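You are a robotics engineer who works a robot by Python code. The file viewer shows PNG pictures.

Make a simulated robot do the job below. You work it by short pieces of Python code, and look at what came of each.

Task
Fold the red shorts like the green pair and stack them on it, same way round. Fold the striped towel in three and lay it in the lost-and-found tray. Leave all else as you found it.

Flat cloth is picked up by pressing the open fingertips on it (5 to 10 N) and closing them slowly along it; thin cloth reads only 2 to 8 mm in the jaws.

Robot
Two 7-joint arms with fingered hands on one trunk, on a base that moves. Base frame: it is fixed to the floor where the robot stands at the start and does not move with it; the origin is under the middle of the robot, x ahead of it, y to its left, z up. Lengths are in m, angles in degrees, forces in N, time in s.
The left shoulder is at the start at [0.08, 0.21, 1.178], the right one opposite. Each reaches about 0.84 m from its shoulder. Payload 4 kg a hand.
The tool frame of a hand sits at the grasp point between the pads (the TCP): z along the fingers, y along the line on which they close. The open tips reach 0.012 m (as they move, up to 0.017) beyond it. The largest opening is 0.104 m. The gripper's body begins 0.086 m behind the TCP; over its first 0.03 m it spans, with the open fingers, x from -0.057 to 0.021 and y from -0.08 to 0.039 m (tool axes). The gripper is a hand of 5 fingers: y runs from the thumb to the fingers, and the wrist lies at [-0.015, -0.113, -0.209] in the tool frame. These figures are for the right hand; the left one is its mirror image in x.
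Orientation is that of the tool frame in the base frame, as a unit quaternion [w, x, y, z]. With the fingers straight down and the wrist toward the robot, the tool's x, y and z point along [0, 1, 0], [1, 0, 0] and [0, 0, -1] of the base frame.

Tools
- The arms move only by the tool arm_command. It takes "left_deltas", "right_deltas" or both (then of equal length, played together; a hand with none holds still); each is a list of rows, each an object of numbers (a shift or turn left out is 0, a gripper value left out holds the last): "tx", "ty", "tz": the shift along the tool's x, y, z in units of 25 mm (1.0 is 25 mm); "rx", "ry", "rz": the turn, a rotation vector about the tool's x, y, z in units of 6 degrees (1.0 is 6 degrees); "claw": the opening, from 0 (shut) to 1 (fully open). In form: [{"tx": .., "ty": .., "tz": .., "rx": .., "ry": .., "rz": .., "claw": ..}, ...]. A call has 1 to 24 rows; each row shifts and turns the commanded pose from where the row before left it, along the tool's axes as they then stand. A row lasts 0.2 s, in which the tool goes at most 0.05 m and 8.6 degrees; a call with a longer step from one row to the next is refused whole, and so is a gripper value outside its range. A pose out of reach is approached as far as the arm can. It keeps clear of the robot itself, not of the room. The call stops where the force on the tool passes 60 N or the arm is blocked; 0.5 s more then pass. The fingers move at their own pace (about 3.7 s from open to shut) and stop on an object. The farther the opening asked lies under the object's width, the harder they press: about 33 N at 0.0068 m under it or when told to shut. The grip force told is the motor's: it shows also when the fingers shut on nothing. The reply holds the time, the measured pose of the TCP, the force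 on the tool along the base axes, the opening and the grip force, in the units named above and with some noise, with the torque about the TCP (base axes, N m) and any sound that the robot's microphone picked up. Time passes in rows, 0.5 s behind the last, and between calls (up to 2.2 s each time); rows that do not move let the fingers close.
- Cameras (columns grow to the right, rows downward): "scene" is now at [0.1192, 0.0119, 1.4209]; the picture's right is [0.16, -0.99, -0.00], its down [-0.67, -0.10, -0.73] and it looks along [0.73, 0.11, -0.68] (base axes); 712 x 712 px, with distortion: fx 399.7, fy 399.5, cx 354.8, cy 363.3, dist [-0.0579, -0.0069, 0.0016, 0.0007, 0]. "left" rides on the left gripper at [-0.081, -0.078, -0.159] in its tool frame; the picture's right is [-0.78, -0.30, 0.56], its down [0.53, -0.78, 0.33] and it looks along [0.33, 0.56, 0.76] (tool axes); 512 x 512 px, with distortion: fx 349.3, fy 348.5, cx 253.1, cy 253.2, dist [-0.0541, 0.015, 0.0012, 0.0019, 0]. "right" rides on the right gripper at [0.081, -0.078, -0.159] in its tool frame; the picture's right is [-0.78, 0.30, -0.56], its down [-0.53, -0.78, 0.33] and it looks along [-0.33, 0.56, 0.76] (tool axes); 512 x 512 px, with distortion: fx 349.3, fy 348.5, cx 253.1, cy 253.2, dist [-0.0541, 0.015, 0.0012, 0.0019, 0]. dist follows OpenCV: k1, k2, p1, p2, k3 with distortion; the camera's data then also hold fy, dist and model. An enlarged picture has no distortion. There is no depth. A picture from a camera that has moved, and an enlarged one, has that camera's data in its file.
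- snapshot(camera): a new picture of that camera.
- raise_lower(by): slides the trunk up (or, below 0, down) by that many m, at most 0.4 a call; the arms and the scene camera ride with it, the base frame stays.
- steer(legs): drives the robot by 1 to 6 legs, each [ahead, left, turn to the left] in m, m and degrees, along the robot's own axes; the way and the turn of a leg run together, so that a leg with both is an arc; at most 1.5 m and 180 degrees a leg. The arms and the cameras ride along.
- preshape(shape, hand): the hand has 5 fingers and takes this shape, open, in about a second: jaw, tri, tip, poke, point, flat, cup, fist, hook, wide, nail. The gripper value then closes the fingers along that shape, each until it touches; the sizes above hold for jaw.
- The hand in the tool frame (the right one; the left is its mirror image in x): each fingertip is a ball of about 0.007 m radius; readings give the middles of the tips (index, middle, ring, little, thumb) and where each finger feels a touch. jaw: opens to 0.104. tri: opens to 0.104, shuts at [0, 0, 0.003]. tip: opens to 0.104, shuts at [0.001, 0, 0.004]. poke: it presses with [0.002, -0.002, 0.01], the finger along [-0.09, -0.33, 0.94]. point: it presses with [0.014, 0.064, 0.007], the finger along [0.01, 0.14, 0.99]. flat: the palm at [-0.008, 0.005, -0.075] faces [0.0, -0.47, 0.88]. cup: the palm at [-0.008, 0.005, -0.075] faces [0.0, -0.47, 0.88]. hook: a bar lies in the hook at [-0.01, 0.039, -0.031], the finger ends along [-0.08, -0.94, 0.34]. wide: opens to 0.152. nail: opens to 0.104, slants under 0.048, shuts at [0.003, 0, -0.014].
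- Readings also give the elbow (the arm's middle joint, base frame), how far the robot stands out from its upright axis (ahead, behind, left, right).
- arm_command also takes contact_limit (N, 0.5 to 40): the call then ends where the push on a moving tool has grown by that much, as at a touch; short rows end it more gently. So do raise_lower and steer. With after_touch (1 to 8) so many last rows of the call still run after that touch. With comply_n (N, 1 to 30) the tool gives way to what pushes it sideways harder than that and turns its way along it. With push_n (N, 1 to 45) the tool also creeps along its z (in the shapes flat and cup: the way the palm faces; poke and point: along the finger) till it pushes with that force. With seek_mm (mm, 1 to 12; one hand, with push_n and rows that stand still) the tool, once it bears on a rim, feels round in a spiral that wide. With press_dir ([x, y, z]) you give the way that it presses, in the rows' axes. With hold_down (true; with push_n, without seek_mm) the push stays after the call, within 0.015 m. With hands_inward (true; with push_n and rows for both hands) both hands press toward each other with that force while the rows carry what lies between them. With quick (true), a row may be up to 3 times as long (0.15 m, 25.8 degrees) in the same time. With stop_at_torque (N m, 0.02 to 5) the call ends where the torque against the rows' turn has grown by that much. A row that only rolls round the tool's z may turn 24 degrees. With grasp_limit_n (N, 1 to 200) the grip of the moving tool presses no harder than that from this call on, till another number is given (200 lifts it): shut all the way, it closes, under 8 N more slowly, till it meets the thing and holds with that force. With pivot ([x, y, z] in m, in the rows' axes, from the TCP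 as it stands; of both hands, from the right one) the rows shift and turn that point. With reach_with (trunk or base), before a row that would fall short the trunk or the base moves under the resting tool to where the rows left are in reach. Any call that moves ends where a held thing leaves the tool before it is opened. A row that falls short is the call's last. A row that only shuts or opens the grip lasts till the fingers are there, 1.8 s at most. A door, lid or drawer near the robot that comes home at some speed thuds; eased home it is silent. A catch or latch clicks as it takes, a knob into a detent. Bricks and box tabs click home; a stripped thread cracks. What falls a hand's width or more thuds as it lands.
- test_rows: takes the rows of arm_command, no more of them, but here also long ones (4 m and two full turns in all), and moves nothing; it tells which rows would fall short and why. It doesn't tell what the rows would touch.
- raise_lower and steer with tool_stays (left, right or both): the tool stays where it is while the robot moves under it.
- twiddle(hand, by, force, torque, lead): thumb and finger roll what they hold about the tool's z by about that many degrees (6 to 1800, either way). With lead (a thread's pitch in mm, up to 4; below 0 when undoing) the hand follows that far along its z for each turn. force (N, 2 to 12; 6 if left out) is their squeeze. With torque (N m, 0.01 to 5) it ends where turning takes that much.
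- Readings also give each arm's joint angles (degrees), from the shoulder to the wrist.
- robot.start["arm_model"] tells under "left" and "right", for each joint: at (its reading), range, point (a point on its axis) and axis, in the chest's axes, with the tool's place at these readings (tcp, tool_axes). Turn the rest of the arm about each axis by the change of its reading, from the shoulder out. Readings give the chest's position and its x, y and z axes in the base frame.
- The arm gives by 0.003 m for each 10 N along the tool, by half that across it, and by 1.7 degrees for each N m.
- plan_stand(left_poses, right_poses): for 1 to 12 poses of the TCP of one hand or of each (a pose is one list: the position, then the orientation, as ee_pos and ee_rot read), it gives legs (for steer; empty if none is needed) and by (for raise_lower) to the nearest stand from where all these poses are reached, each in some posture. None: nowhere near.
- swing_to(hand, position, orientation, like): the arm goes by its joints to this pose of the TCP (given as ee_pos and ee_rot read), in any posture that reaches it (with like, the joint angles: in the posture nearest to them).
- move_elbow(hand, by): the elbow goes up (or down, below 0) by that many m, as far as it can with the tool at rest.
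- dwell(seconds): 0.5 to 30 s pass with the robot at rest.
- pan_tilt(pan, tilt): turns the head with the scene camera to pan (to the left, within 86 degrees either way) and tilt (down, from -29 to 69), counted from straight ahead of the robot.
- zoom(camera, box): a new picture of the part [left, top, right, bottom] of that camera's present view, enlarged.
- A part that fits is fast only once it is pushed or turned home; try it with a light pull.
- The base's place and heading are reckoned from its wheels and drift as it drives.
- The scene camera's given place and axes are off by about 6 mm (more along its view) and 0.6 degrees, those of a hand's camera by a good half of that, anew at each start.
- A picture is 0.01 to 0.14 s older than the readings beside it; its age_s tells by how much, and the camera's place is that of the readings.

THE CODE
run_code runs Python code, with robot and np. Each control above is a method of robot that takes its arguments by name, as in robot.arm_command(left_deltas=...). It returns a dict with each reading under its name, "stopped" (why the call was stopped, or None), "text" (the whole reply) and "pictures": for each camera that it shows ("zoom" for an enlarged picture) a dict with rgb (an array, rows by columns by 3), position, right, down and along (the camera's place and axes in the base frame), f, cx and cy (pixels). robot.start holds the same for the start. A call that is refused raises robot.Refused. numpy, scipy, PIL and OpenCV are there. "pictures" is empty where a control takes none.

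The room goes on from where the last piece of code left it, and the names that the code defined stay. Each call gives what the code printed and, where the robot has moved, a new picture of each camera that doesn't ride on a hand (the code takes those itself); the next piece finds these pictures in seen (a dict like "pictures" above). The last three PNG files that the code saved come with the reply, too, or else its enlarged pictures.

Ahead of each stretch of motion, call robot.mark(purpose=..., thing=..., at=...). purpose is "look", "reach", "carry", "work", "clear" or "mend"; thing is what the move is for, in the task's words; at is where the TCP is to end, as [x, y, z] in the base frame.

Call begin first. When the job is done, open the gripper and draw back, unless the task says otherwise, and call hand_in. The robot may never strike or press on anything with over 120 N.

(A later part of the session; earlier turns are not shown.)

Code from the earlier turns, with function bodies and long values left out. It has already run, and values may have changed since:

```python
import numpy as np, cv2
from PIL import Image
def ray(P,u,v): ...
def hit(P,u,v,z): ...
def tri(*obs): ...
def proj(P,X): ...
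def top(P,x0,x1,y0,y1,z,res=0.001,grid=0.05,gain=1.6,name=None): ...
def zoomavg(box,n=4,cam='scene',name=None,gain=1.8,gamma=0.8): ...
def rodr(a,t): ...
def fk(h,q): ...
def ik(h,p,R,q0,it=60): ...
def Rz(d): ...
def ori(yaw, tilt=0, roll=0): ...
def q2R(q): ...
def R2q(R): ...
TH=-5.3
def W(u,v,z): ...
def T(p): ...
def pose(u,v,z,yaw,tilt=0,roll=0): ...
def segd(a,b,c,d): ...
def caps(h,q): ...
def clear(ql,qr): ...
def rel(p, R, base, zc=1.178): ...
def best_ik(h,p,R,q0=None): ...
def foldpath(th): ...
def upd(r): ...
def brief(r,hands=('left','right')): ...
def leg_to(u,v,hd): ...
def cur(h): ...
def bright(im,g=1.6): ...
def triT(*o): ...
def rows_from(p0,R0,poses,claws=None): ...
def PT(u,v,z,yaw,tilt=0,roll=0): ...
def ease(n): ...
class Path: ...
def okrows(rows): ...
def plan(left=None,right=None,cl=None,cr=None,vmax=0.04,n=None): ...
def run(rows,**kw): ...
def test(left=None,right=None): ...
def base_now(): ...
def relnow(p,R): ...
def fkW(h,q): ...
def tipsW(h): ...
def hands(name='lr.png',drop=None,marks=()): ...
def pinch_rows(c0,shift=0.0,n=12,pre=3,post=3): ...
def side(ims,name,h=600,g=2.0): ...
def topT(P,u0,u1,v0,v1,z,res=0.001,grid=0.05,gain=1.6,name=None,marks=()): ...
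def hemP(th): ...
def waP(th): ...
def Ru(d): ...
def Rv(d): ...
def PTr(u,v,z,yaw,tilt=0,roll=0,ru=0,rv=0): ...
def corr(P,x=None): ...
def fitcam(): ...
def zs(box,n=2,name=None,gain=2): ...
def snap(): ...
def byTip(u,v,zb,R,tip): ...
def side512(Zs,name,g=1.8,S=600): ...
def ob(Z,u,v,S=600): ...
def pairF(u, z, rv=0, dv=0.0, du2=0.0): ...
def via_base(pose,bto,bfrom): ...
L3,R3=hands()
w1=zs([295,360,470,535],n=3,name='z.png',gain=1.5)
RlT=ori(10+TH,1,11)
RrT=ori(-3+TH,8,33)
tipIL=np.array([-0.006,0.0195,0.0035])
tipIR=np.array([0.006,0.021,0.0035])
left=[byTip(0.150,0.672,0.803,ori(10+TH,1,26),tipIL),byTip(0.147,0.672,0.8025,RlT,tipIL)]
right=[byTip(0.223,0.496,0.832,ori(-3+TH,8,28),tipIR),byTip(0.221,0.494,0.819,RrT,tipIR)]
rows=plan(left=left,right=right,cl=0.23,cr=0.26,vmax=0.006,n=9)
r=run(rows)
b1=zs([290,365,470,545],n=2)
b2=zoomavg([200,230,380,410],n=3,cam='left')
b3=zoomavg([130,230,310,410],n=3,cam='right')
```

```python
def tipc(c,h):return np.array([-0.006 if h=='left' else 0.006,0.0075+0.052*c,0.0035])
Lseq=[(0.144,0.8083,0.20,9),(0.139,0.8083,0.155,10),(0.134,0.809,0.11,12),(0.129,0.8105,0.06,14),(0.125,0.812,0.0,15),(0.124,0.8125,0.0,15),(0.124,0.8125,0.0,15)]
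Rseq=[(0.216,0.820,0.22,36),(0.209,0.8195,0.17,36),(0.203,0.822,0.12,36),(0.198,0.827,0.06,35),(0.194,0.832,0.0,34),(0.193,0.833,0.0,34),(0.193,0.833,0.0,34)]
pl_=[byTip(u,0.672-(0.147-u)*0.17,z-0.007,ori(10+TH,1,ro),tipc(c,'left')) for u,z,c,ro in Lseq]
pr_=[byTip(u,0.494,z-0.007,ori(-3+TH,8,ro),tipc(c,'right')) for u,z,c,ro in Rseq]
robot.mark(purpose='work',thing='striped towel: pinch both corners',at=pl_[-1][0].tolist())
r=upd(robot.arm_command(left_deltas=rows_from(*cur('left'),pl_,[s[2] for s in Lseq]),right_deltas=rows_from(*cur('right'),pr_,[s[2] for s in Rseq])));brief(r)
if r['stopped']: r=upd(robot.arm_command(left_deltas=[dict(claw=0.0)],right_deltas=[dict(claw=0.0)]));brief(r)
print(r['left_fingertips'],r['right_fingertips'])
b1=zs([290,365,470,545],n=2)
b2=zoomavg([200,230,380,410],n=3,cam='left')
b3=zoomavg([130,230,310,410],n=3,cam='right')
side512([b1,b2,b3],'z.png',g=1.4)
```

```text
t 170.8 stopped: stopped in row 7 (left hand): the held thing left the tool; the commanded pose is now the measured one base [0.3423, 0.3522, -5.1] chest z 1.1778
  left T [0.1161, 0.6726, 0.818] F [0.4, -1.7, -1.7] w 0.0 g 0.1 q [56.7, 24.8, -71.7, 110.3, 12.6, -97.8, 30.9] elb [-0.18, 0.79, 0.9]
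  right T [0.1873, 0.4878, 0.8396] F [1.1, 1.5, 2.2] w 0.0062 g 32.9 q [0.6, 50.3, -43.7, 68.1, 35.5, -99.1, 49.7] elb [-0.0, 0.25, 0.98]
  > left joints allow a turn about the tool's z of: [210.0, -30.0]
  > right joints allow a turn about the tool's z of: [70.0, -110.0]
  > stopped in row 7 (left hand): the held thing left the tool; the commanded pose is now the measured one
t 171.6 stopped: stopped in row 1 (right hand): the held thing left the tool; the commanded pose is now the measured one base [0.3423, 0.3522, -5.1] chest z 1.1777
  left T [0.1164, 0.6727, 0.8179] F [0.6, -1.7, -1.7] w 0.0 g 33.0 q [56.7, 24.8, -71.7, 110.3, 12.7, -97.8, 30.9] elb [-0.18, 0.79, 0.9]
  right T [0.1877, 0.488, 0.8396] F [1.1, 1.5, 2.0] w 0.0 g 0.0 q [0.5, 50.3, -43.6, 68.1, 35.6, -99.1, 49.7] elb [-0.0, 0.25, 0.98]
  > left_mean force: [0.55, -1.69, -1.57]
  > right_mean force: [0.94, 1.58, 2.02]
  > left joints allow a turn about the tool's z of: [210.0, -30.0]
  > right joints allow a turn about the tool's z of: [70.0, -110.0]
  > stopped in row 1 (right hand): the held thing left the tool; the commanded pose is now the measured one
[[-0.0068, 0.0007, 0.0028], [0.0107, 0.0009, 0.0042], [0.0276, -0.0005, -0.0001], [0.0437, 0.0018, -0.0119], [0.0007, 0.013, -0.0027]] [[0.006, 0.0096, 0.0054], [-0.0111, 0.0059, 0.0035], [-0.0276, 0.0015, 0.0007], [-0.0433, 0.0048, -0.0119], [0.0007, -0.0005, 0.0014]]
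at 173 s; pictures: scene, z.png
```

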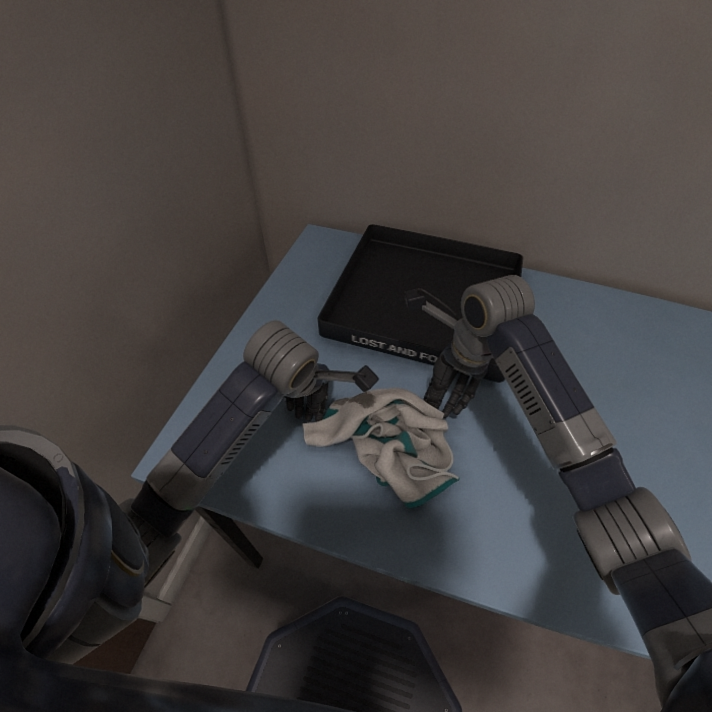

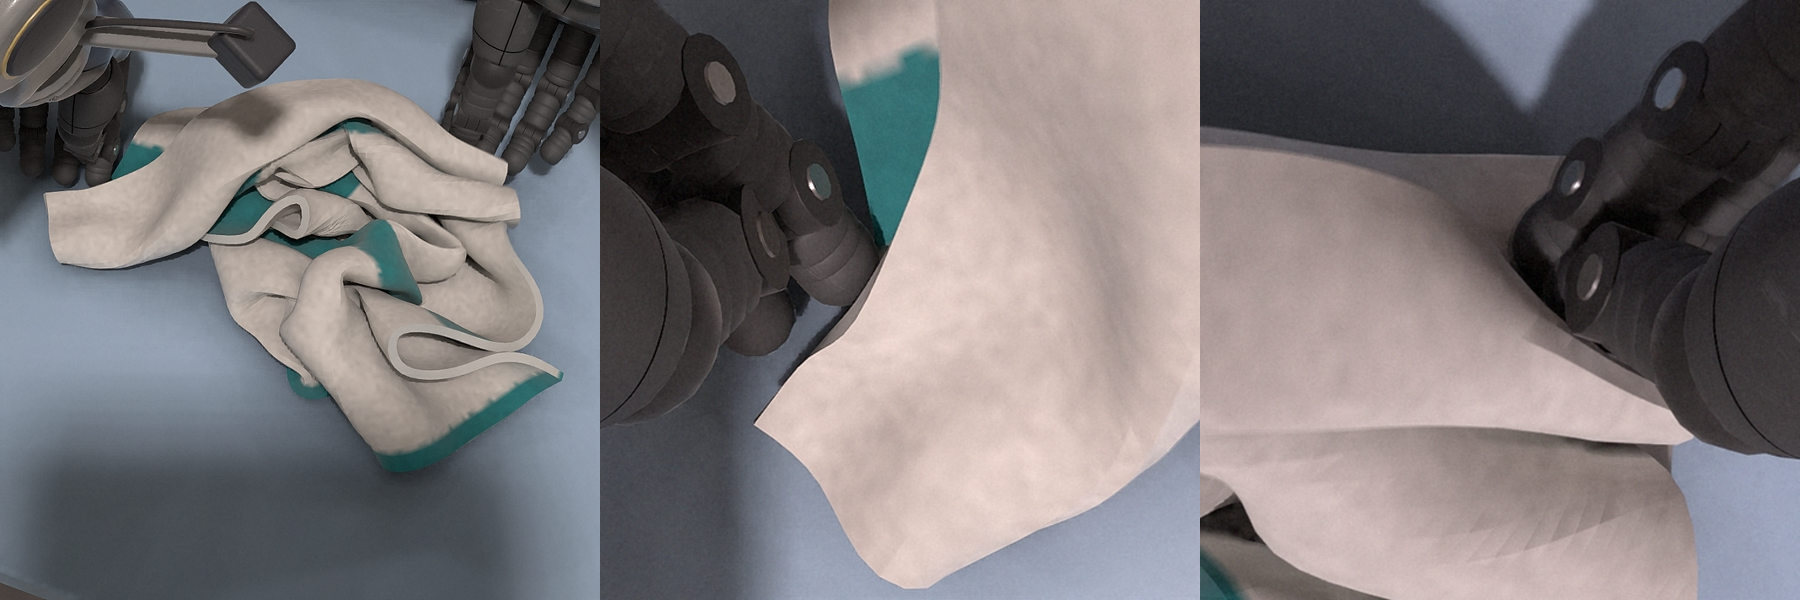

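```python
robot.mark(purpose='mend',thing='striped towel: take the two corners again',at=W(0.13,0.67,0.88).tolist())
left=[PT(0.128,0.674,0.84,10,1,15),PT(0.125,0.675,0.885,5,0,15)]
right=[PT(0.198,0.487,0.86,-3,8,30),PT(0.195,0.485,0.905,0,6,20)]
rows=plan(left=left,right=right,vmax=0.015)
N=len(rows['left_deltas'])
for k in rows:
    for i,x in enumerate(rows[k]):x['claw']=0.0 if i<2 else 0.6
r=run(rows);brief(r)
L3,R3=hands()
w1=zs([290,365,470,545],n=3,name='z.png',gain=1.5)
```

```text
t 174.8 stopped: None base [0.3423, 0.3522, -5.1] chest z 1.1777
  left T [0.1249, 0.6752, 0.8852] F [0.9, -1.6, -2.4] w 0.064 g 0.0 q [48.1, 36.3, -60.5, 113.1, 25.3, -107.3, 31.1] elb [-0.13, 0.82, 0.93]
  right T [0.1947, 0.4852, 0.9054] F [-0.3, 1.2, -0.9] w 0.0624 g 0.1 q [2.4, 52.7, -45.7, 82.4, 29.6, -103.1, 50.6] elb [0.0, 0.24, 0.98]
  > left joints allow a turn about the tool's z of: [210.0, -20.0]
  > right joints allow a turn about the tool's z of: [90.0, -130.0]
at 175 s; pictures: scene, lr.png, z.png
```

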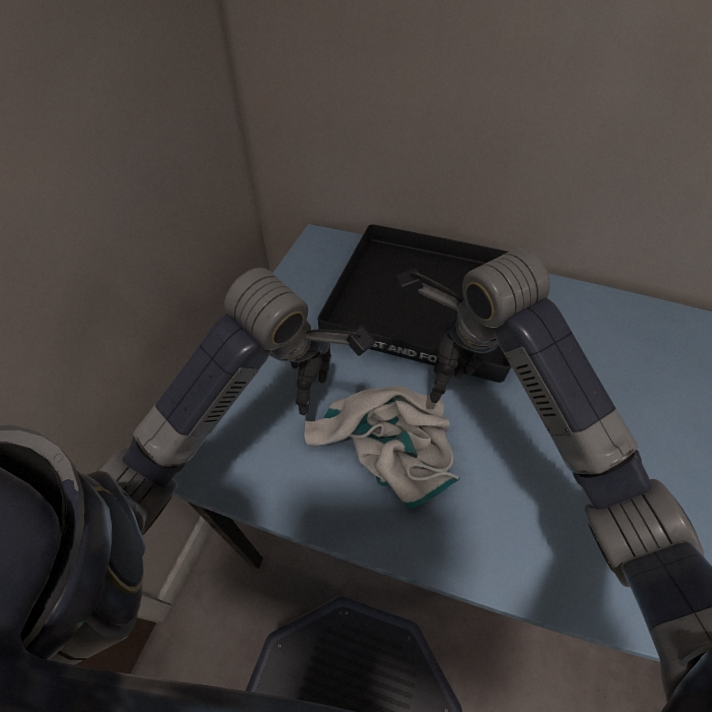

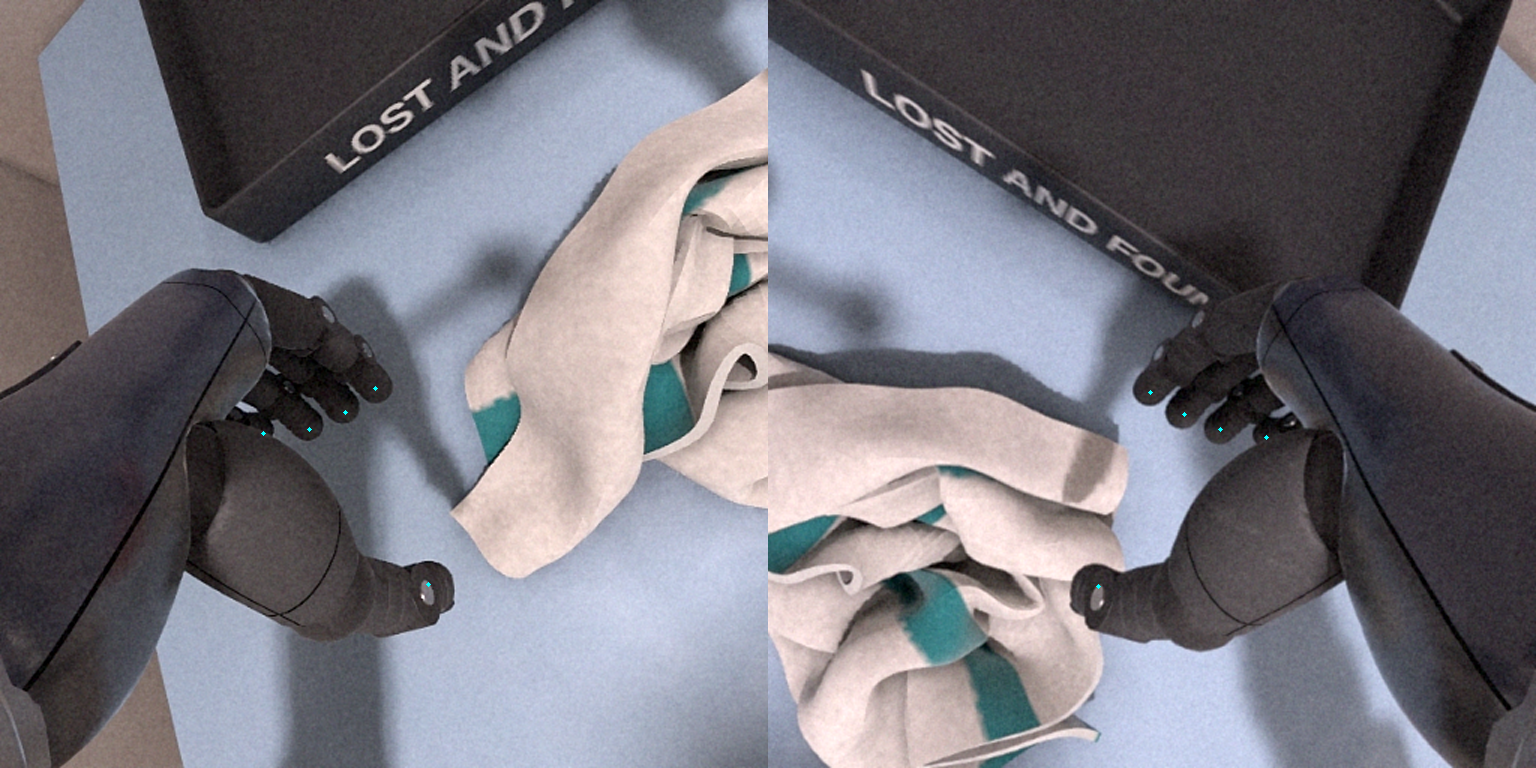

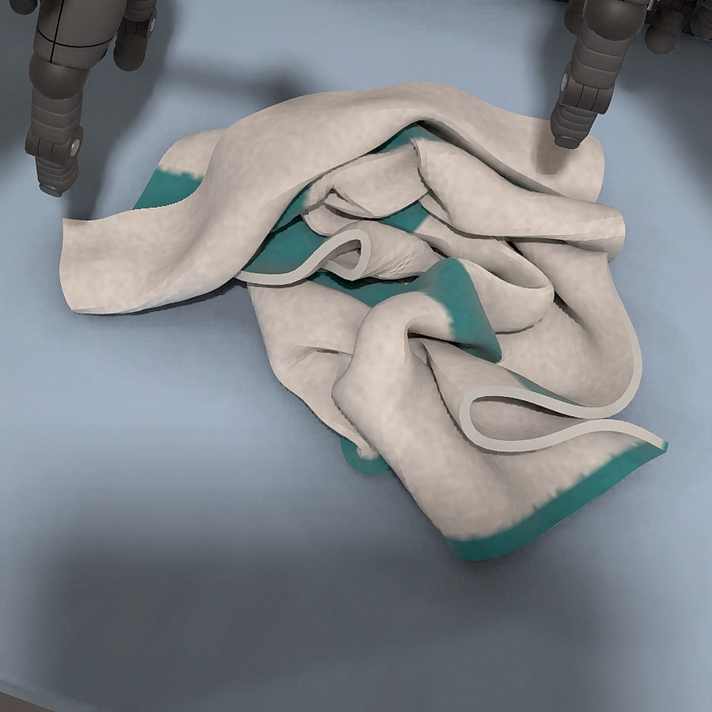

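```python
b2=zoomavg([270,230,440,400],n=3,cam='left')
b3=zoomavg([130,230,270,370],n=3,cam='right')
b1=zs([405,375,465,435],n=3);b0=zs([295,395,355,455],n=3)
side512([b0,b2],'z.png',g=1.3);side512([b1,b3],'z2.png',g=1.3)
```

```text
at 175 s; pictures: z.png, z2.png
```

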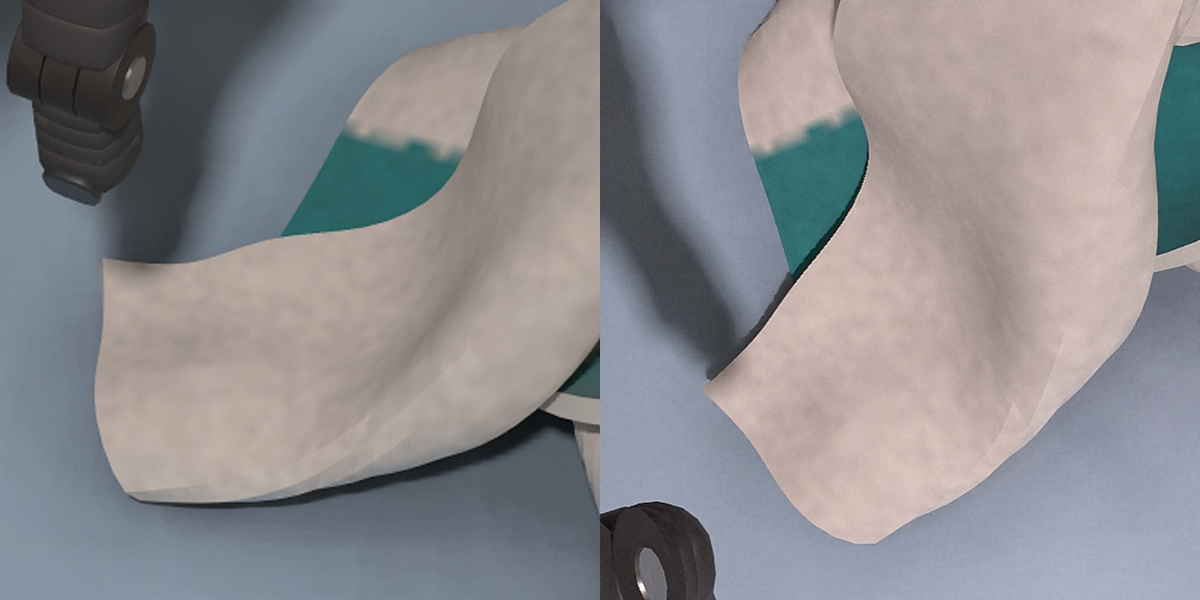

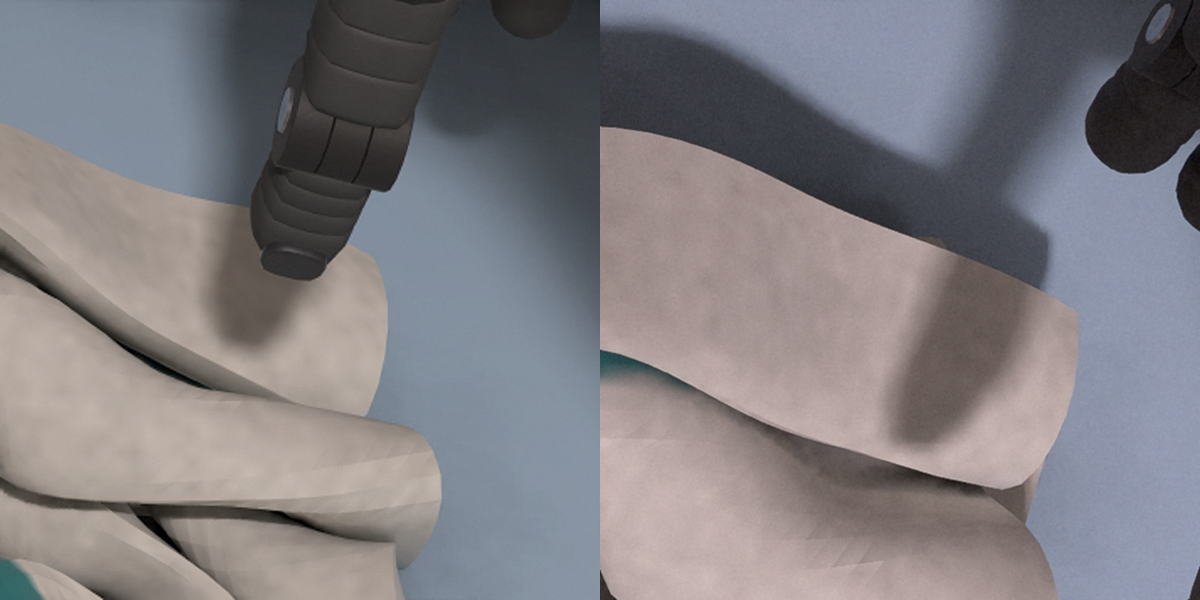

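```python
print('L corner',triT(ob(b0,103,259),ob(b2,705,390)))
print('L fold end',triT(ob(b0,130,494),ob(b2,872,543)))
print('L edge/teal',triT(ob(b0,282,237),ob(b2,792,282)))
print('R corner',triT(ob(b1,374,258),ob(b3,1078,314)))
print('R fold end',triT(ob(b1,366,414),ob(b3,1020,485)))
for z in (0.825,0.835):print(z,[T(hit(*ob(b3,u,v),z)).round(3).tolist() for u,v in((1078,314),(950,250),(1020,485),(900,455),(940,238))])
Image.fromarray(np.hstack([topT(b0,0.04,0.2,0.6,0.72,0.815,res=0.0003,gain=1.5,grid=0.02),topT(b2,0.04,0.2,0.6,0.72,0.815,res=0.0003,gain=1.0,grid=0.02),topT(b1,0.12,0.28,0.44,0.56,0.835,res=0.0003,gain=1.5,grid=0.02),topT(b3,0.12,0.28,0.44,0.56,0.835,res=0.0003,gain=1.1,grid=0.02)])).save('t.png')
```

```text
L corner ([0.1068, 0.686, 0.8132], [0.0006, 0.0006])
L fold end ([0.0681, 0.6658, 0.811], [0.0003, 0.0003])
L edge/teal ([0.1193, 0.658, 0.8159], [0.0001, 0.0001])
R corner ([0.2083, 0.4705, 0.834], [0.0002, 0.0002])
R fold end ([0.1773, 0.4659, 0.8333], [0.0003, 0.0003])
0.825 [[0.209, 0.467, 0.825], [0.209, 0.495, 0.825], [0.177, 0.463, 0.825], [0.173, 0.485, 0.825], [0.21, 0.497, 0.825]]
0.835 [[0.208, 0.471, 0.835], [0.207, 0.497, 0.835], [0.177, 0.466, 0.835], [0.173, 0.488, 0.835], [0.208, 0.499, 0.835]]
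at 175 s; pictures: t.png
```

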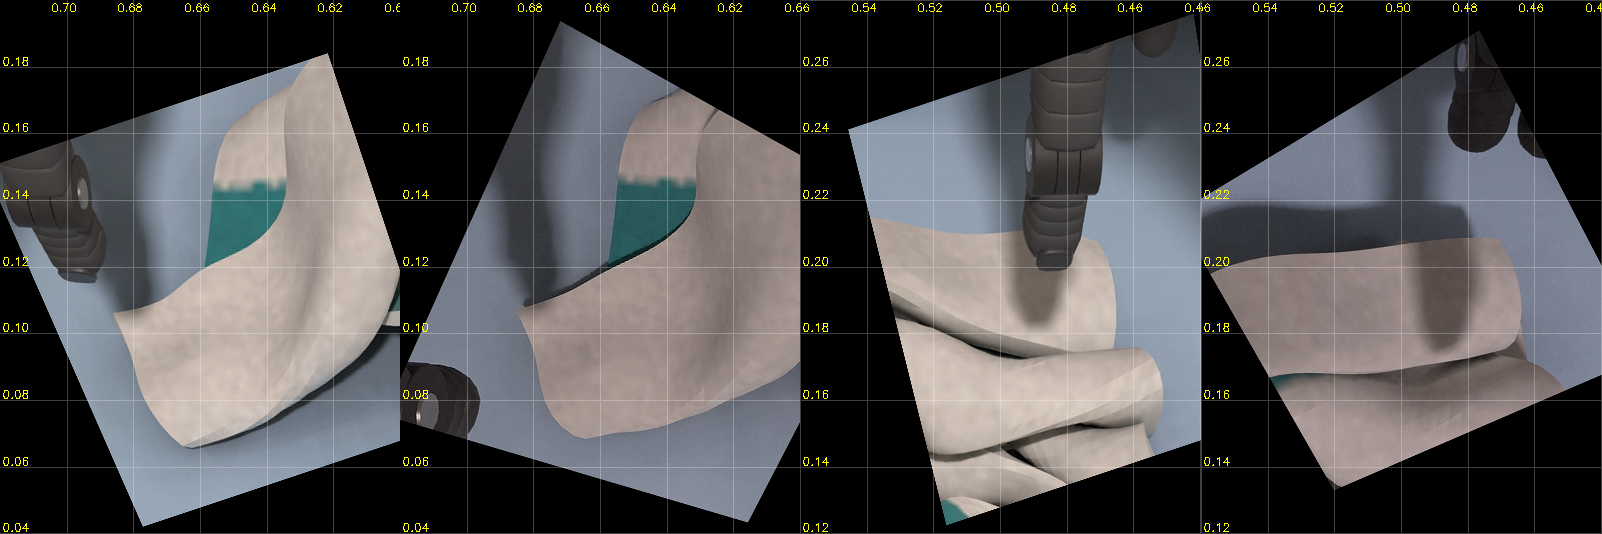

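```python
RrT=ori(-3+TH,4,35)
left=[PT(0.097,0.661,0.85,22,0,0),PT(0.0935,0.6595,0.8155,22,0,-2.5)]
right=[byTip(0.226,0.487,0.85,ori(-3+TH,4,30),tipc(0.6,'right')),byTip(0.222,0.487,0.809,RrT,tipc(0.6,'right'))]
rows=plan(left=left,right=right,cl=0.56,cr=0.6,vmax=0.016)
print(robot.test_rows(**rows)['text'][:200])
r=run(rows);brief(r)
r=run(plan(right=[byTip(0.199,0.487,0.809,RrT,tipc(0.6,'right'))],vmax=0.008));brief(r,['right'])
print([T(t).round(3).tolist() for t in tipsW('left')]);print([T(t).round(3).tolist() for t in tipsW('right')])
b1=zs([290,365,470,545],n=2)
b2=zoomavg([200,230,400,430],n=3,cam='left')
b3=zoomavg([130,220,330,420],n=3,cam='right')
side512([b1,b2,b3],'z.png',g=1.4)
```

```text
every row is in reach
left fingertips at the last pose, as now bent (base frame): [[0.793, 0.504, 0.813], [0.788, 0.52, 0.813], [0.783, 0.535, 0.817], [0.781, 0.55, 0.829], [0.716, 0.487, 0.811]]
righ
t 177.1 stopped: None base [0.3423, 0.3521, -5.1] chest z 1.1775
  left T [0.0935, 0.6597, 0.8146] F [-0.4, -1.1, -0.2] w 0.0583 g 0.0 q [89.0, 21.9, -118.1, 121.3, -12.8, -87.3, 54.6] elb [-0.24, 0.8, 0.9]
  right T [0.1917, 0.4826, 0.8401] F [-1.5, 0.7, 1.8] w 0.0624 g 0.0 q [-1.3, 52.8, -43.4, 64.0, 35.2, -100.8, 46.4] elb [0.01, 0.25, 0.98]
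  > left joints allow a turn about the tool's z of: [260.0, -80.0]
  > right joints allow a turn about the tool's z of: [70.0, -100.0]
t 178.3 stopped: None base [0.3423, 0.3522, -5.1] chest z 1.1775
  right T [0.1687, 0.4814, 0.8413] F [1.1, 1.3, -0.7] w 0.0624 g 0.1 q [-0.1, 49.6, -43.9, 70.2, 34.2, -103.8, 49.2] elb [-0.01, 0.25, 0.97]
  > right joints allow a turn about the tool's z of: [70.0, -110.0]
[[0.129, 0.668, 0.812], [0.123, 0.683, 0.813], [0.117, 0.699, 0.816], [0.113, 0.714, 0.829], [0.06, 0.646, 0.81]]
[[0.198, 0.486, 0.817], [0.196, 0.468, 0.816], [0.198, 0.452, 0.818], [0.205, 0.435, 0.825], [0.134, 0.484, 0.861]]
at 178 s; pictures: scene, z.png
```

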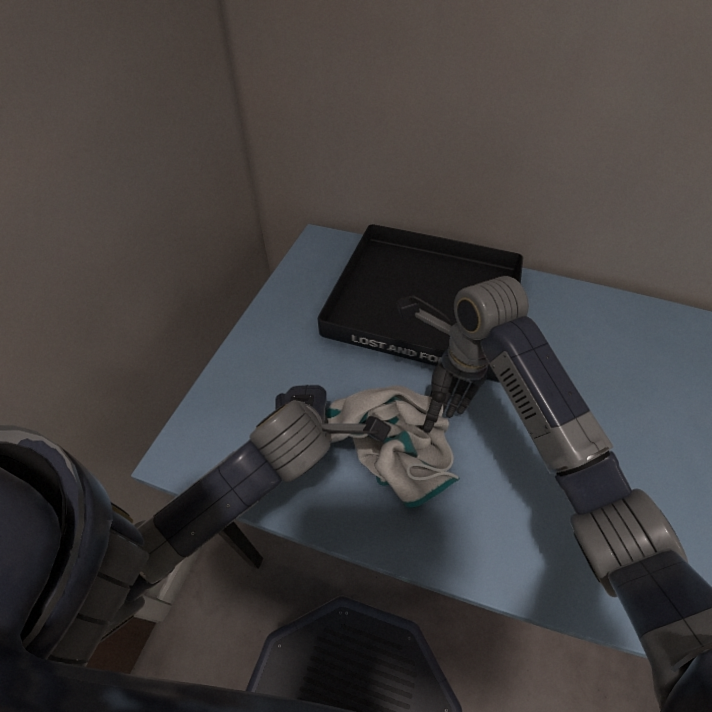

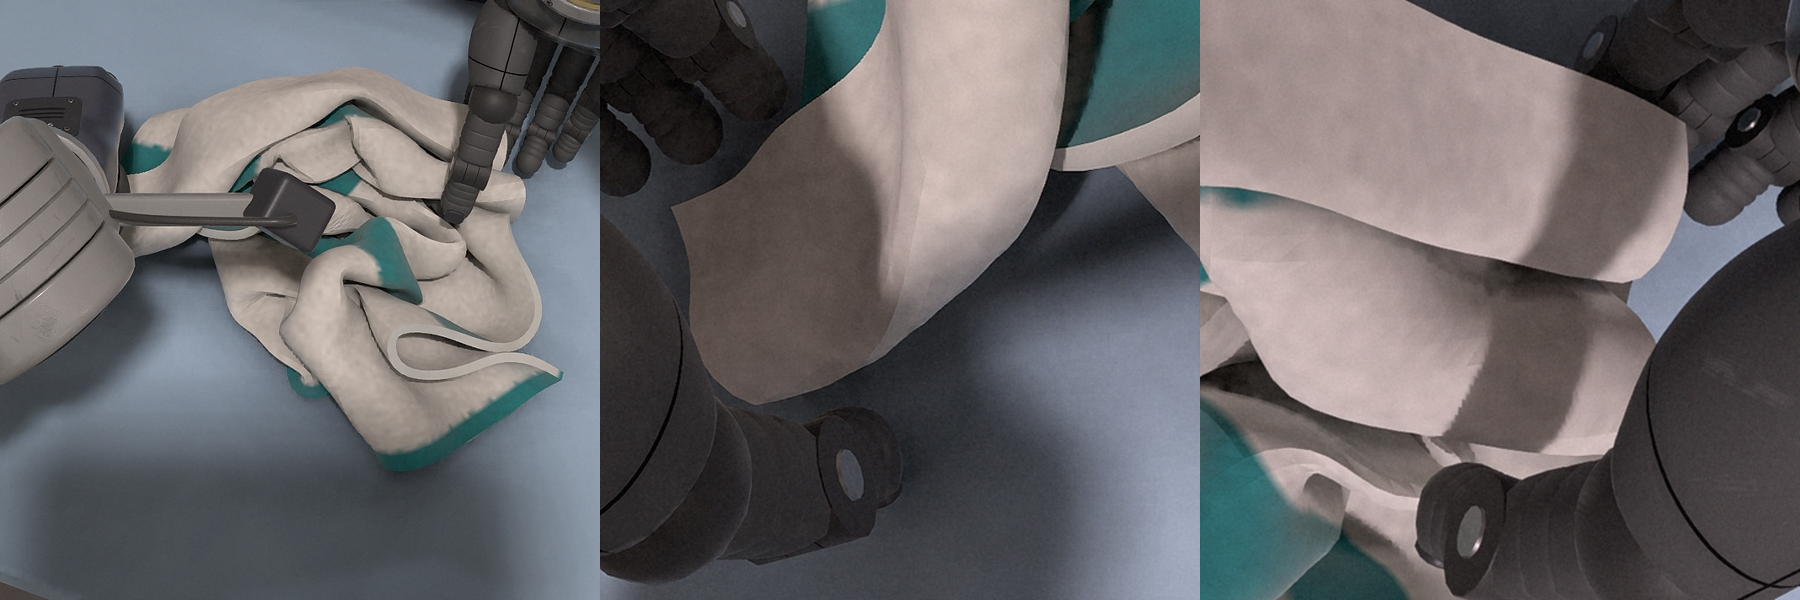

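```python
cs=np.linspace(0.56,0.13,9)[1:]
pl_=[cur('left')]*8
crs=np.array([0.56,0.50,0.43,0.36,0.29,0.23,0.17,0.12]);zz=np.array([0.823,0.829,0.834,0.837,0.839,0.84,0.84,0.84]);uu=np.array([0.197,0.196,0.195,0.194,0.193,0.192,0.191,0.19])
pr_=[byTip(u,0.487,z-0.007,RrT,tipc(c,'right')) for u,z,c in zip(uu,zz,crs)]
r=upd(robot.arm_command(left_deltas=rows_from(*cur('left'),pl_,cs),right_deltas=rows_from(*cur('right'),pr_,crs),grasp_limit_n=15));brief(r)
print(r['left_fingertips'],r['right_fingertips'])
b1=zs([290,365,470,545],n=2)
b2=zoomavg([200,230,400,430],n=3,cam='left')
b3=zoomavg([130,220,330,420],n=3,cam='right')
side512([b1,b2,b3],'z.png',g=1.4)
```

```text
t 180.4 stopped: None base [0.3423, 0.3522, -5.1] chest z 1.1781
  left T [0.0935, 0.6598, 0.8149] F [-0.4, -1.2, 0.0] w 0.0175 g 14.7 q [89.0, 22.0, -118.1, 121.2, -12.7, -87.2, 54.7] elb [-0.24, 0.8, 0.9]
  right T [0.1803, 0.4822, 0.8503] F [-2.6, 0.1, 1.6] w 0.0165 g 15.0 q [-0.1, 52.2, -44.2, 67.9, 36.2, -103.0, 48.2] elb [0.0, 0.25, 0.98]
  > left joints allow a turn about the tool's z of: [260.0, -80.0]
  > right joints allow a turn about the tool's z of: [70.0, -110.0]
[[-0.0062, 0.0129, 0.0029], [0.011, 0.0129, 0.0017], [0.0271, 0.0117, 0.0003], [0.0427, 0.0138, -0.0127], [-0.0014, -0.0039, -0.0011]] [[0.0053, 0.0118, 0.0038], [-0.0111, 0.0142, 0.0042], [-0.0285, 0.0116, 0.0008], [-0.0428, 0.0138, -0.0123], [-0.0002, -0.0147, 0.002]]
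at 181 s; pictures: scene, z.png
```

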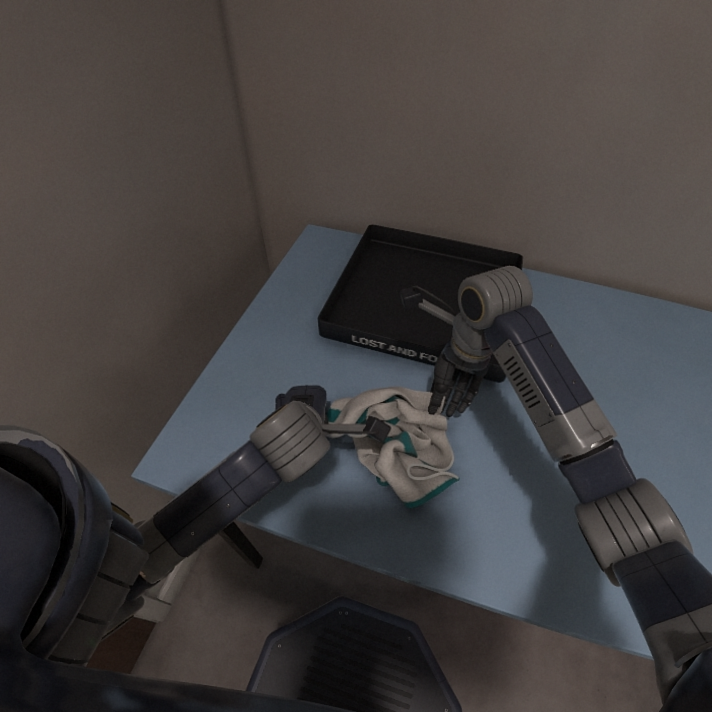

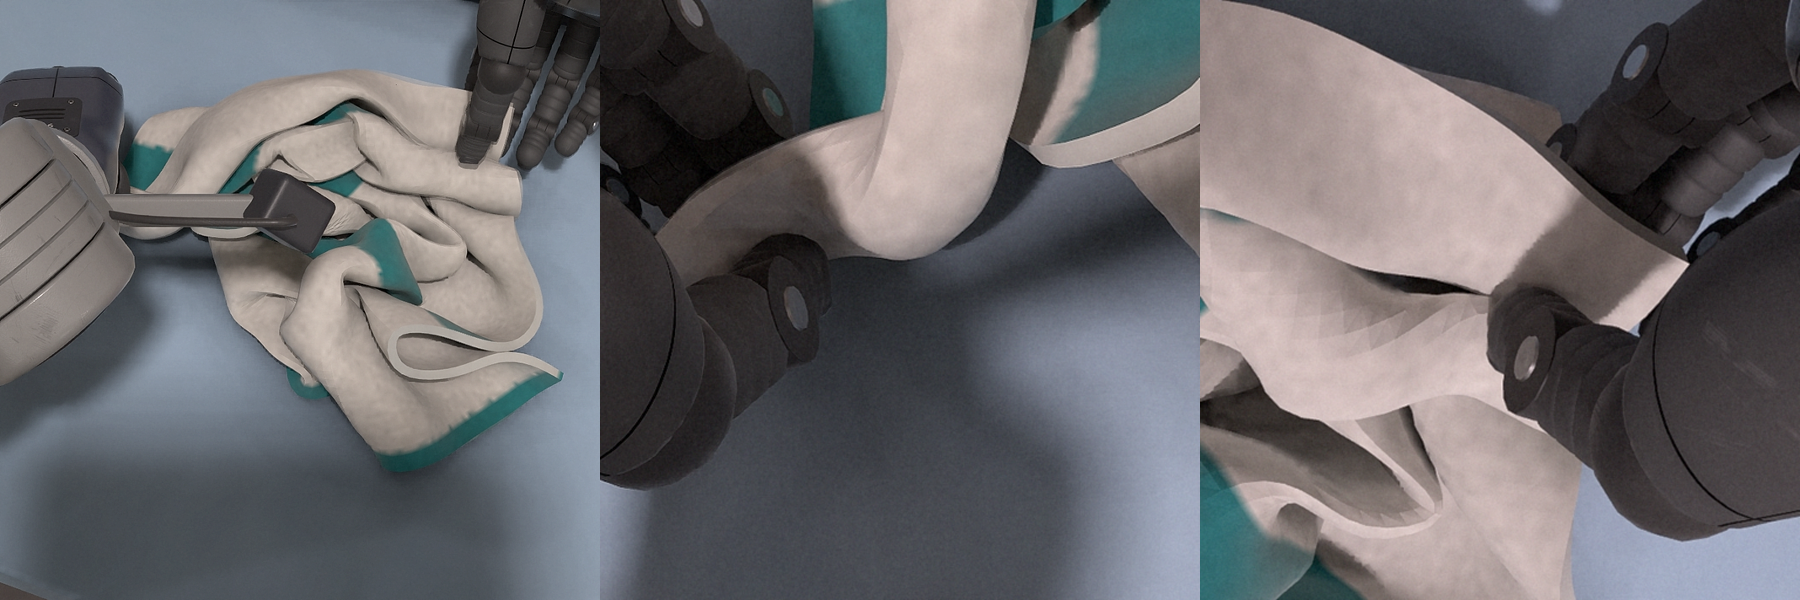

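```python
r=upd(robot.arm_command(left_deltas=[dict(claw=0.0)],right_deltas=[dict(claw=0.0)],grasp_limit_n=15));brief(r)
print(r['left_fingertips'],r['right_fingertips'])
robot.mark(purpose='carry',thing='striped towel: lift it by its two corners',at=W(0.1,0.67,0.86).tolist())
r=run(plan(left=[PT(0.098,0.662,0.86,20,0,0)],right=[PT(0.182,0.48,0.895,-3,4,25)],cl=0,cr=0,vmax=0.012));brief(r)
print(r['left_fingertips'],r['right_fingertips'])
b1=zs([280,355,470,545],n=2)
b2=zoomavg([200,200,460,460],n=3,cam='left')
b3=zoomavg([70,200,330,460],n=3,cam='right')
side512([b1,b2,b3],'z.png',g=1.4)
```

```text
t 181.6 stopped: None base [0.3423, 0.3522, -5.1] chest z 1.1781
  left T [0.0934, 0.6596, 0.8151] F [-0.5, -1.1, 0.6] w 0.0092 g 14.8 q [89.0, 21.9, -118.1, 121.2, -12.7, -87.2, 54.6] elb [-0.24, 0.8, 0.9]
  right T [0.1803, 0.4821, 0.8503] F [-2.5, 0.0, 1.4] w 0.0054 g 15.4 q [-0.1, 52.1, -44.2, 67.9, 36.1, -102.9, 48.2] elb [0.0, 0.25, 0.98]
  > left_mean force: [-0.32, -1.14, 0.56]
  > right_mean force: [-2.47, 0.13, 1.41]
  > left joints allow a turn about the tool's z of: [260.0, -80.0]
  > right joints allow a turn about the tool's z of: [70.0, -110.0]
[[-0.0058, 0.0126, 0.004], [0.0105, 0.0106, 0.0025], [0.0272, 0.007, -0.0003], [0.0417, 0.009, -0.0126], [-0.0014, -0.0048, 0.0002]] [[0.0058, 0.0084, 0.0043], [-0.0109, 0.0073, 0.0026], [-0.0288, 0.0038, 0.0002], [-0.0428, 0.006, -0.0118], [0.0012, -0.0072, 0.0009]]
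t 184.0 stopped: None base [0.3423, 0.3522, -5.1] chest z 1.177
  left T [0.098, 0.6619, 0.8601] F [0.8, -1.3, -1.2] w 0.0084 g 15.0 q [71.7, 11.4, -89.7, 125.5, -11.8, -96.0, 36.2] elb [-0.23, 0.74, 0.88]
  right T [0.1817, 0.4798, 0.8951] F [-0.8, 0.3, 0.0] w 0.0027 g 15.2 q [1.5, 53.0, -45.5, 79.8, 31.4, -106.7, 52.5] elb [0.01, 0.24, 0.98]
  > left joints allow a turn about the tool's z of: [250.0, -30.0]
  > right joints allow a turn about the tool's z of: [80.0, -130.0]
[[-0.0071, 0.0133, 0.0045], [0.0108, 0.0101, 0.003], [0.027, 0.006, -0.0003], [0.0421, 0.0084, -0.0118], [-0.0022, -0.004, 0.0015]] [[0.0058, 0.0084, 0.0043], [-0.0107, 0.006, 0.0033], [-0.028, 0.0018, -0.0002], [-0.0418, 0.0035, -0.012], [0.0004, -0.0071, 0.0008]]
at 185 s; pictures: scene, z.png
```

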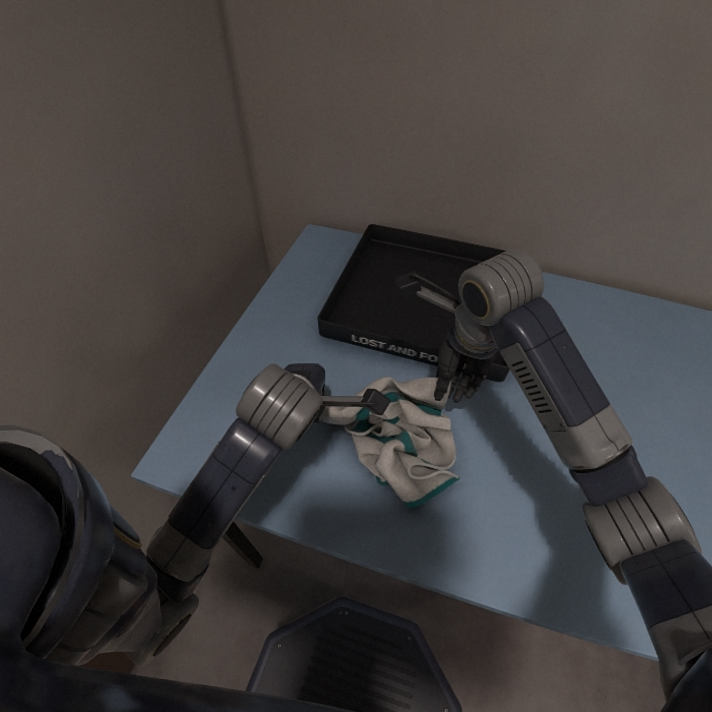

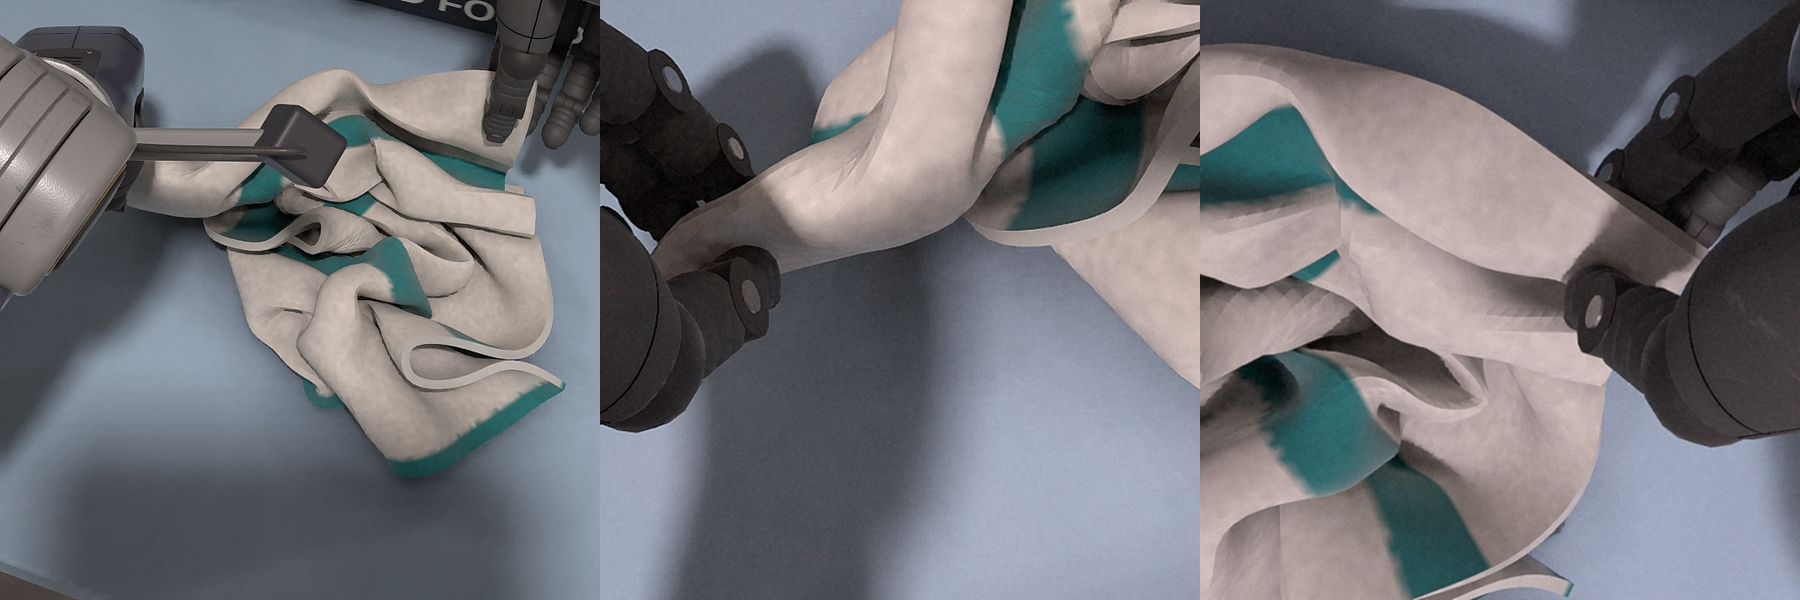

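```python
robot.mark(purpose='carry',thing='striped towel: lift and spread it',at=W(0.15,0.62,1.10).tolist())
left=[PT(0.125,0.655,0.97,8,0,-8),PT(0.15,0.635,1.10,-5,-3,-22)]
right=[PT(0.165,0.452,0.985,0,4,3),PT(0.15,0.42,1.10,5,3,-22)]
rows=plan(left=left,right=right,cl=0,cr=0,vmax=0.025)
print(robot.test_rows(**rows)['text'][:100])
r=run(rows);brief(r)
L3,R3=hands()
```

```text
every row is in reach
left fingertips at the last pose, as now bent (base frame): [[0.821, 0.459, 1.
t 188.4 stopped: None base [0.3423, 0.3522, -5.1] chest z 1.1779
  left T [0.1501, 0.6349, 1.1] F [-0.3, -1.9, -2.9] w 0.0084 g 15.7 q [36.0, 55.5, -39.2, 132.3, 31.9, -107.6, 34.7] elb [-0.04, 0.83, 1.0]
  right T [0.1489, 0.4192, 1.0999] F [1.8, 4.2, -2.1] w 0.0003 g 15.2 q [14.2, 62.2, -48.8, 126.7, 17.2, -114.4, 50.5] elb [0.02, 0.18, 1.03]
  > left joints allow a turn about the tool's z of: [170.0, -20.0]
  > right joints allow a turn about the tool's z of: [0.0, -200.0]
at 189 s; pictures: scene, lr.png
```

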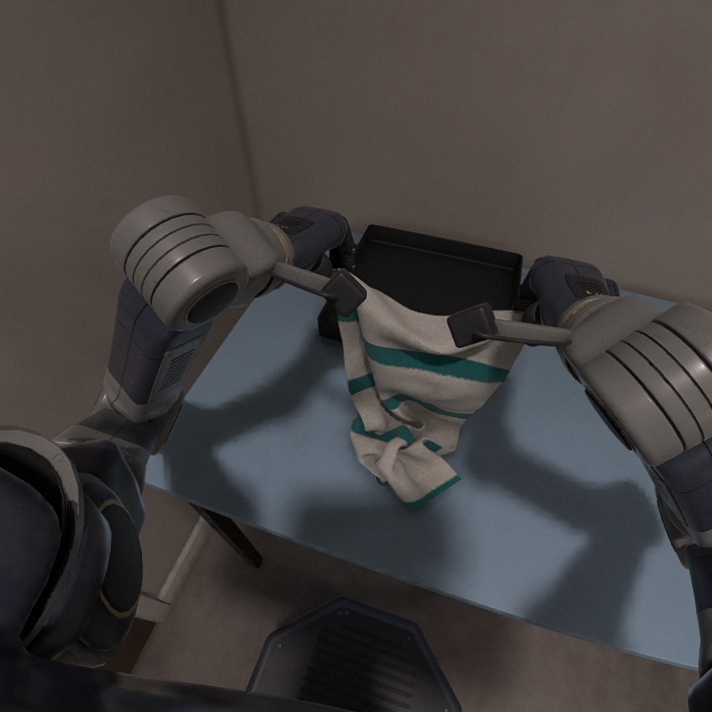

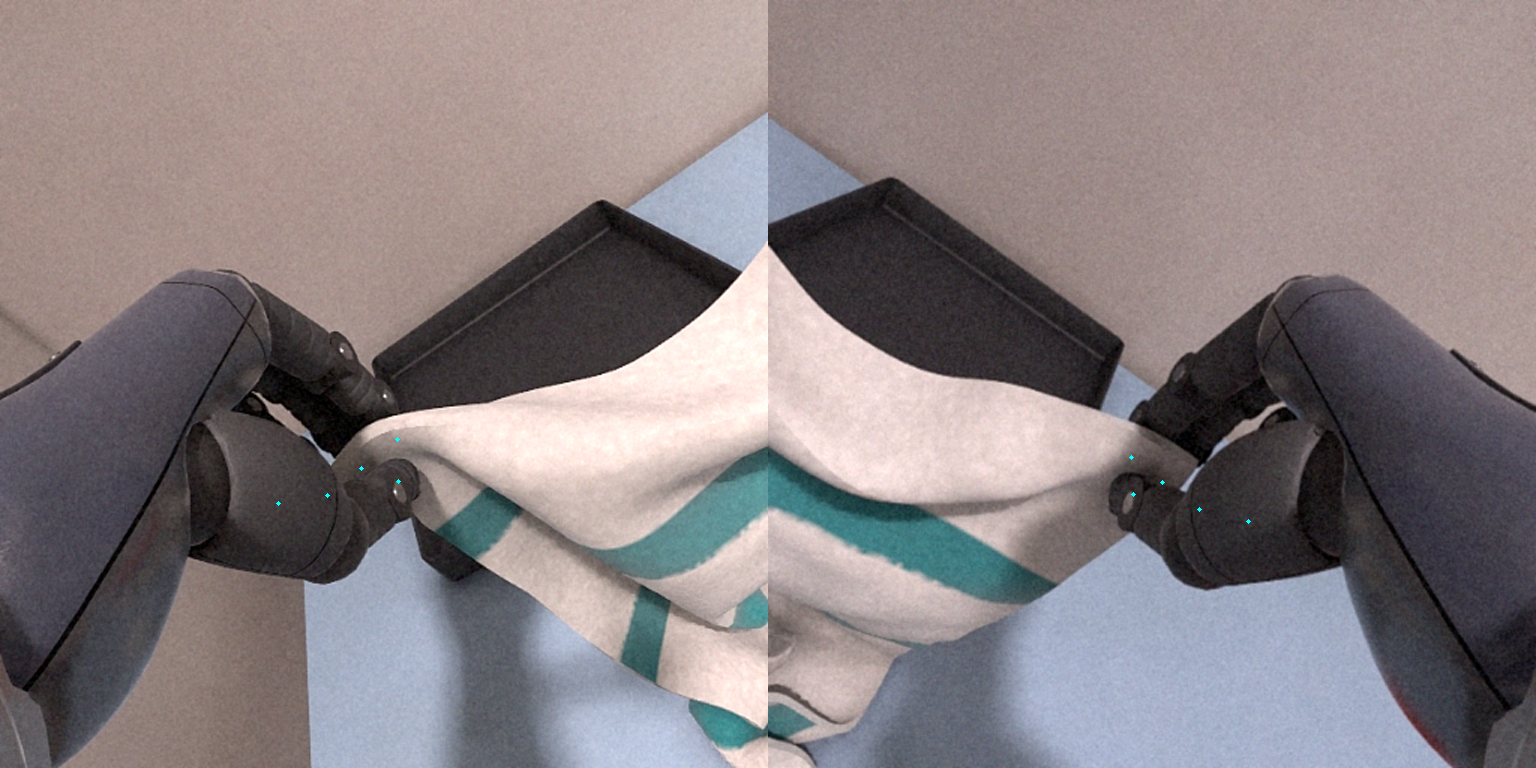

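```python
r=run(plan(left=[PT(0.16,0.645,1.11,-5,-3,-28)],right=[PT(0.16,0.41,1.11,5,3,-28)],cl=0,cr=0,vmax=0.012));brief(r)
r=upd(robot.raise_lower(by=0.27));brief(r)
r=upd(robot.pan_tilt(pan=5,tilt=52))
L3,R3=hands()
```

```text
t 190.1 stopped: None base [0.3423, 0.3522, -5.1] chest z 1.1779
  left T [0.1603, 0.6457, 1.11] F [-1.7, -2.5, -1.8] w 0.0084 g 15.1 q [40.1, 52.8, -39.8, 133.5, 30.4, -100.4, 31.3] elb [-0.06, 0.84, 0.98]
  right T [0.1607, 0.4094, 1.1098] F [1.2, 2.8, -1.1] w 0.0003 g 15.3 q [18.0, 60.7, -51.3, 128.8, 12.9, -108.8, 48.7] elb [0.01, 0.17, 1.02]
  > left joints allow a turn about the tool's z of: [180.0, -20.0]
  > right joints allow a turn about the tool's z of: [10.0, -200.0]
t 194.0 stopped: None base [0.3423, 0.3522, -5.1] chest z 1.4477
  left T [0.1606, 0.6456, 1.3791] F [-0.9, -2.6, -2.7] w 0.0084 g 15.1 q [40.2, 52.7, -40.0, 133.7, 30.3, -100.5, 31.4] elb [-0.06, 0.84, 1.25]
  right T [0.1608, 0.4095, 1.3789] F [-0.4, 1.4, 0.2] w 0.0003 g 14.8 q [18.3, 60.8, -51.7, 129.0, 13.1, -108.8, 49.1] elb [0.01, 0.17, 1.29]
at 196 s; pictures: scene, lr.png
```

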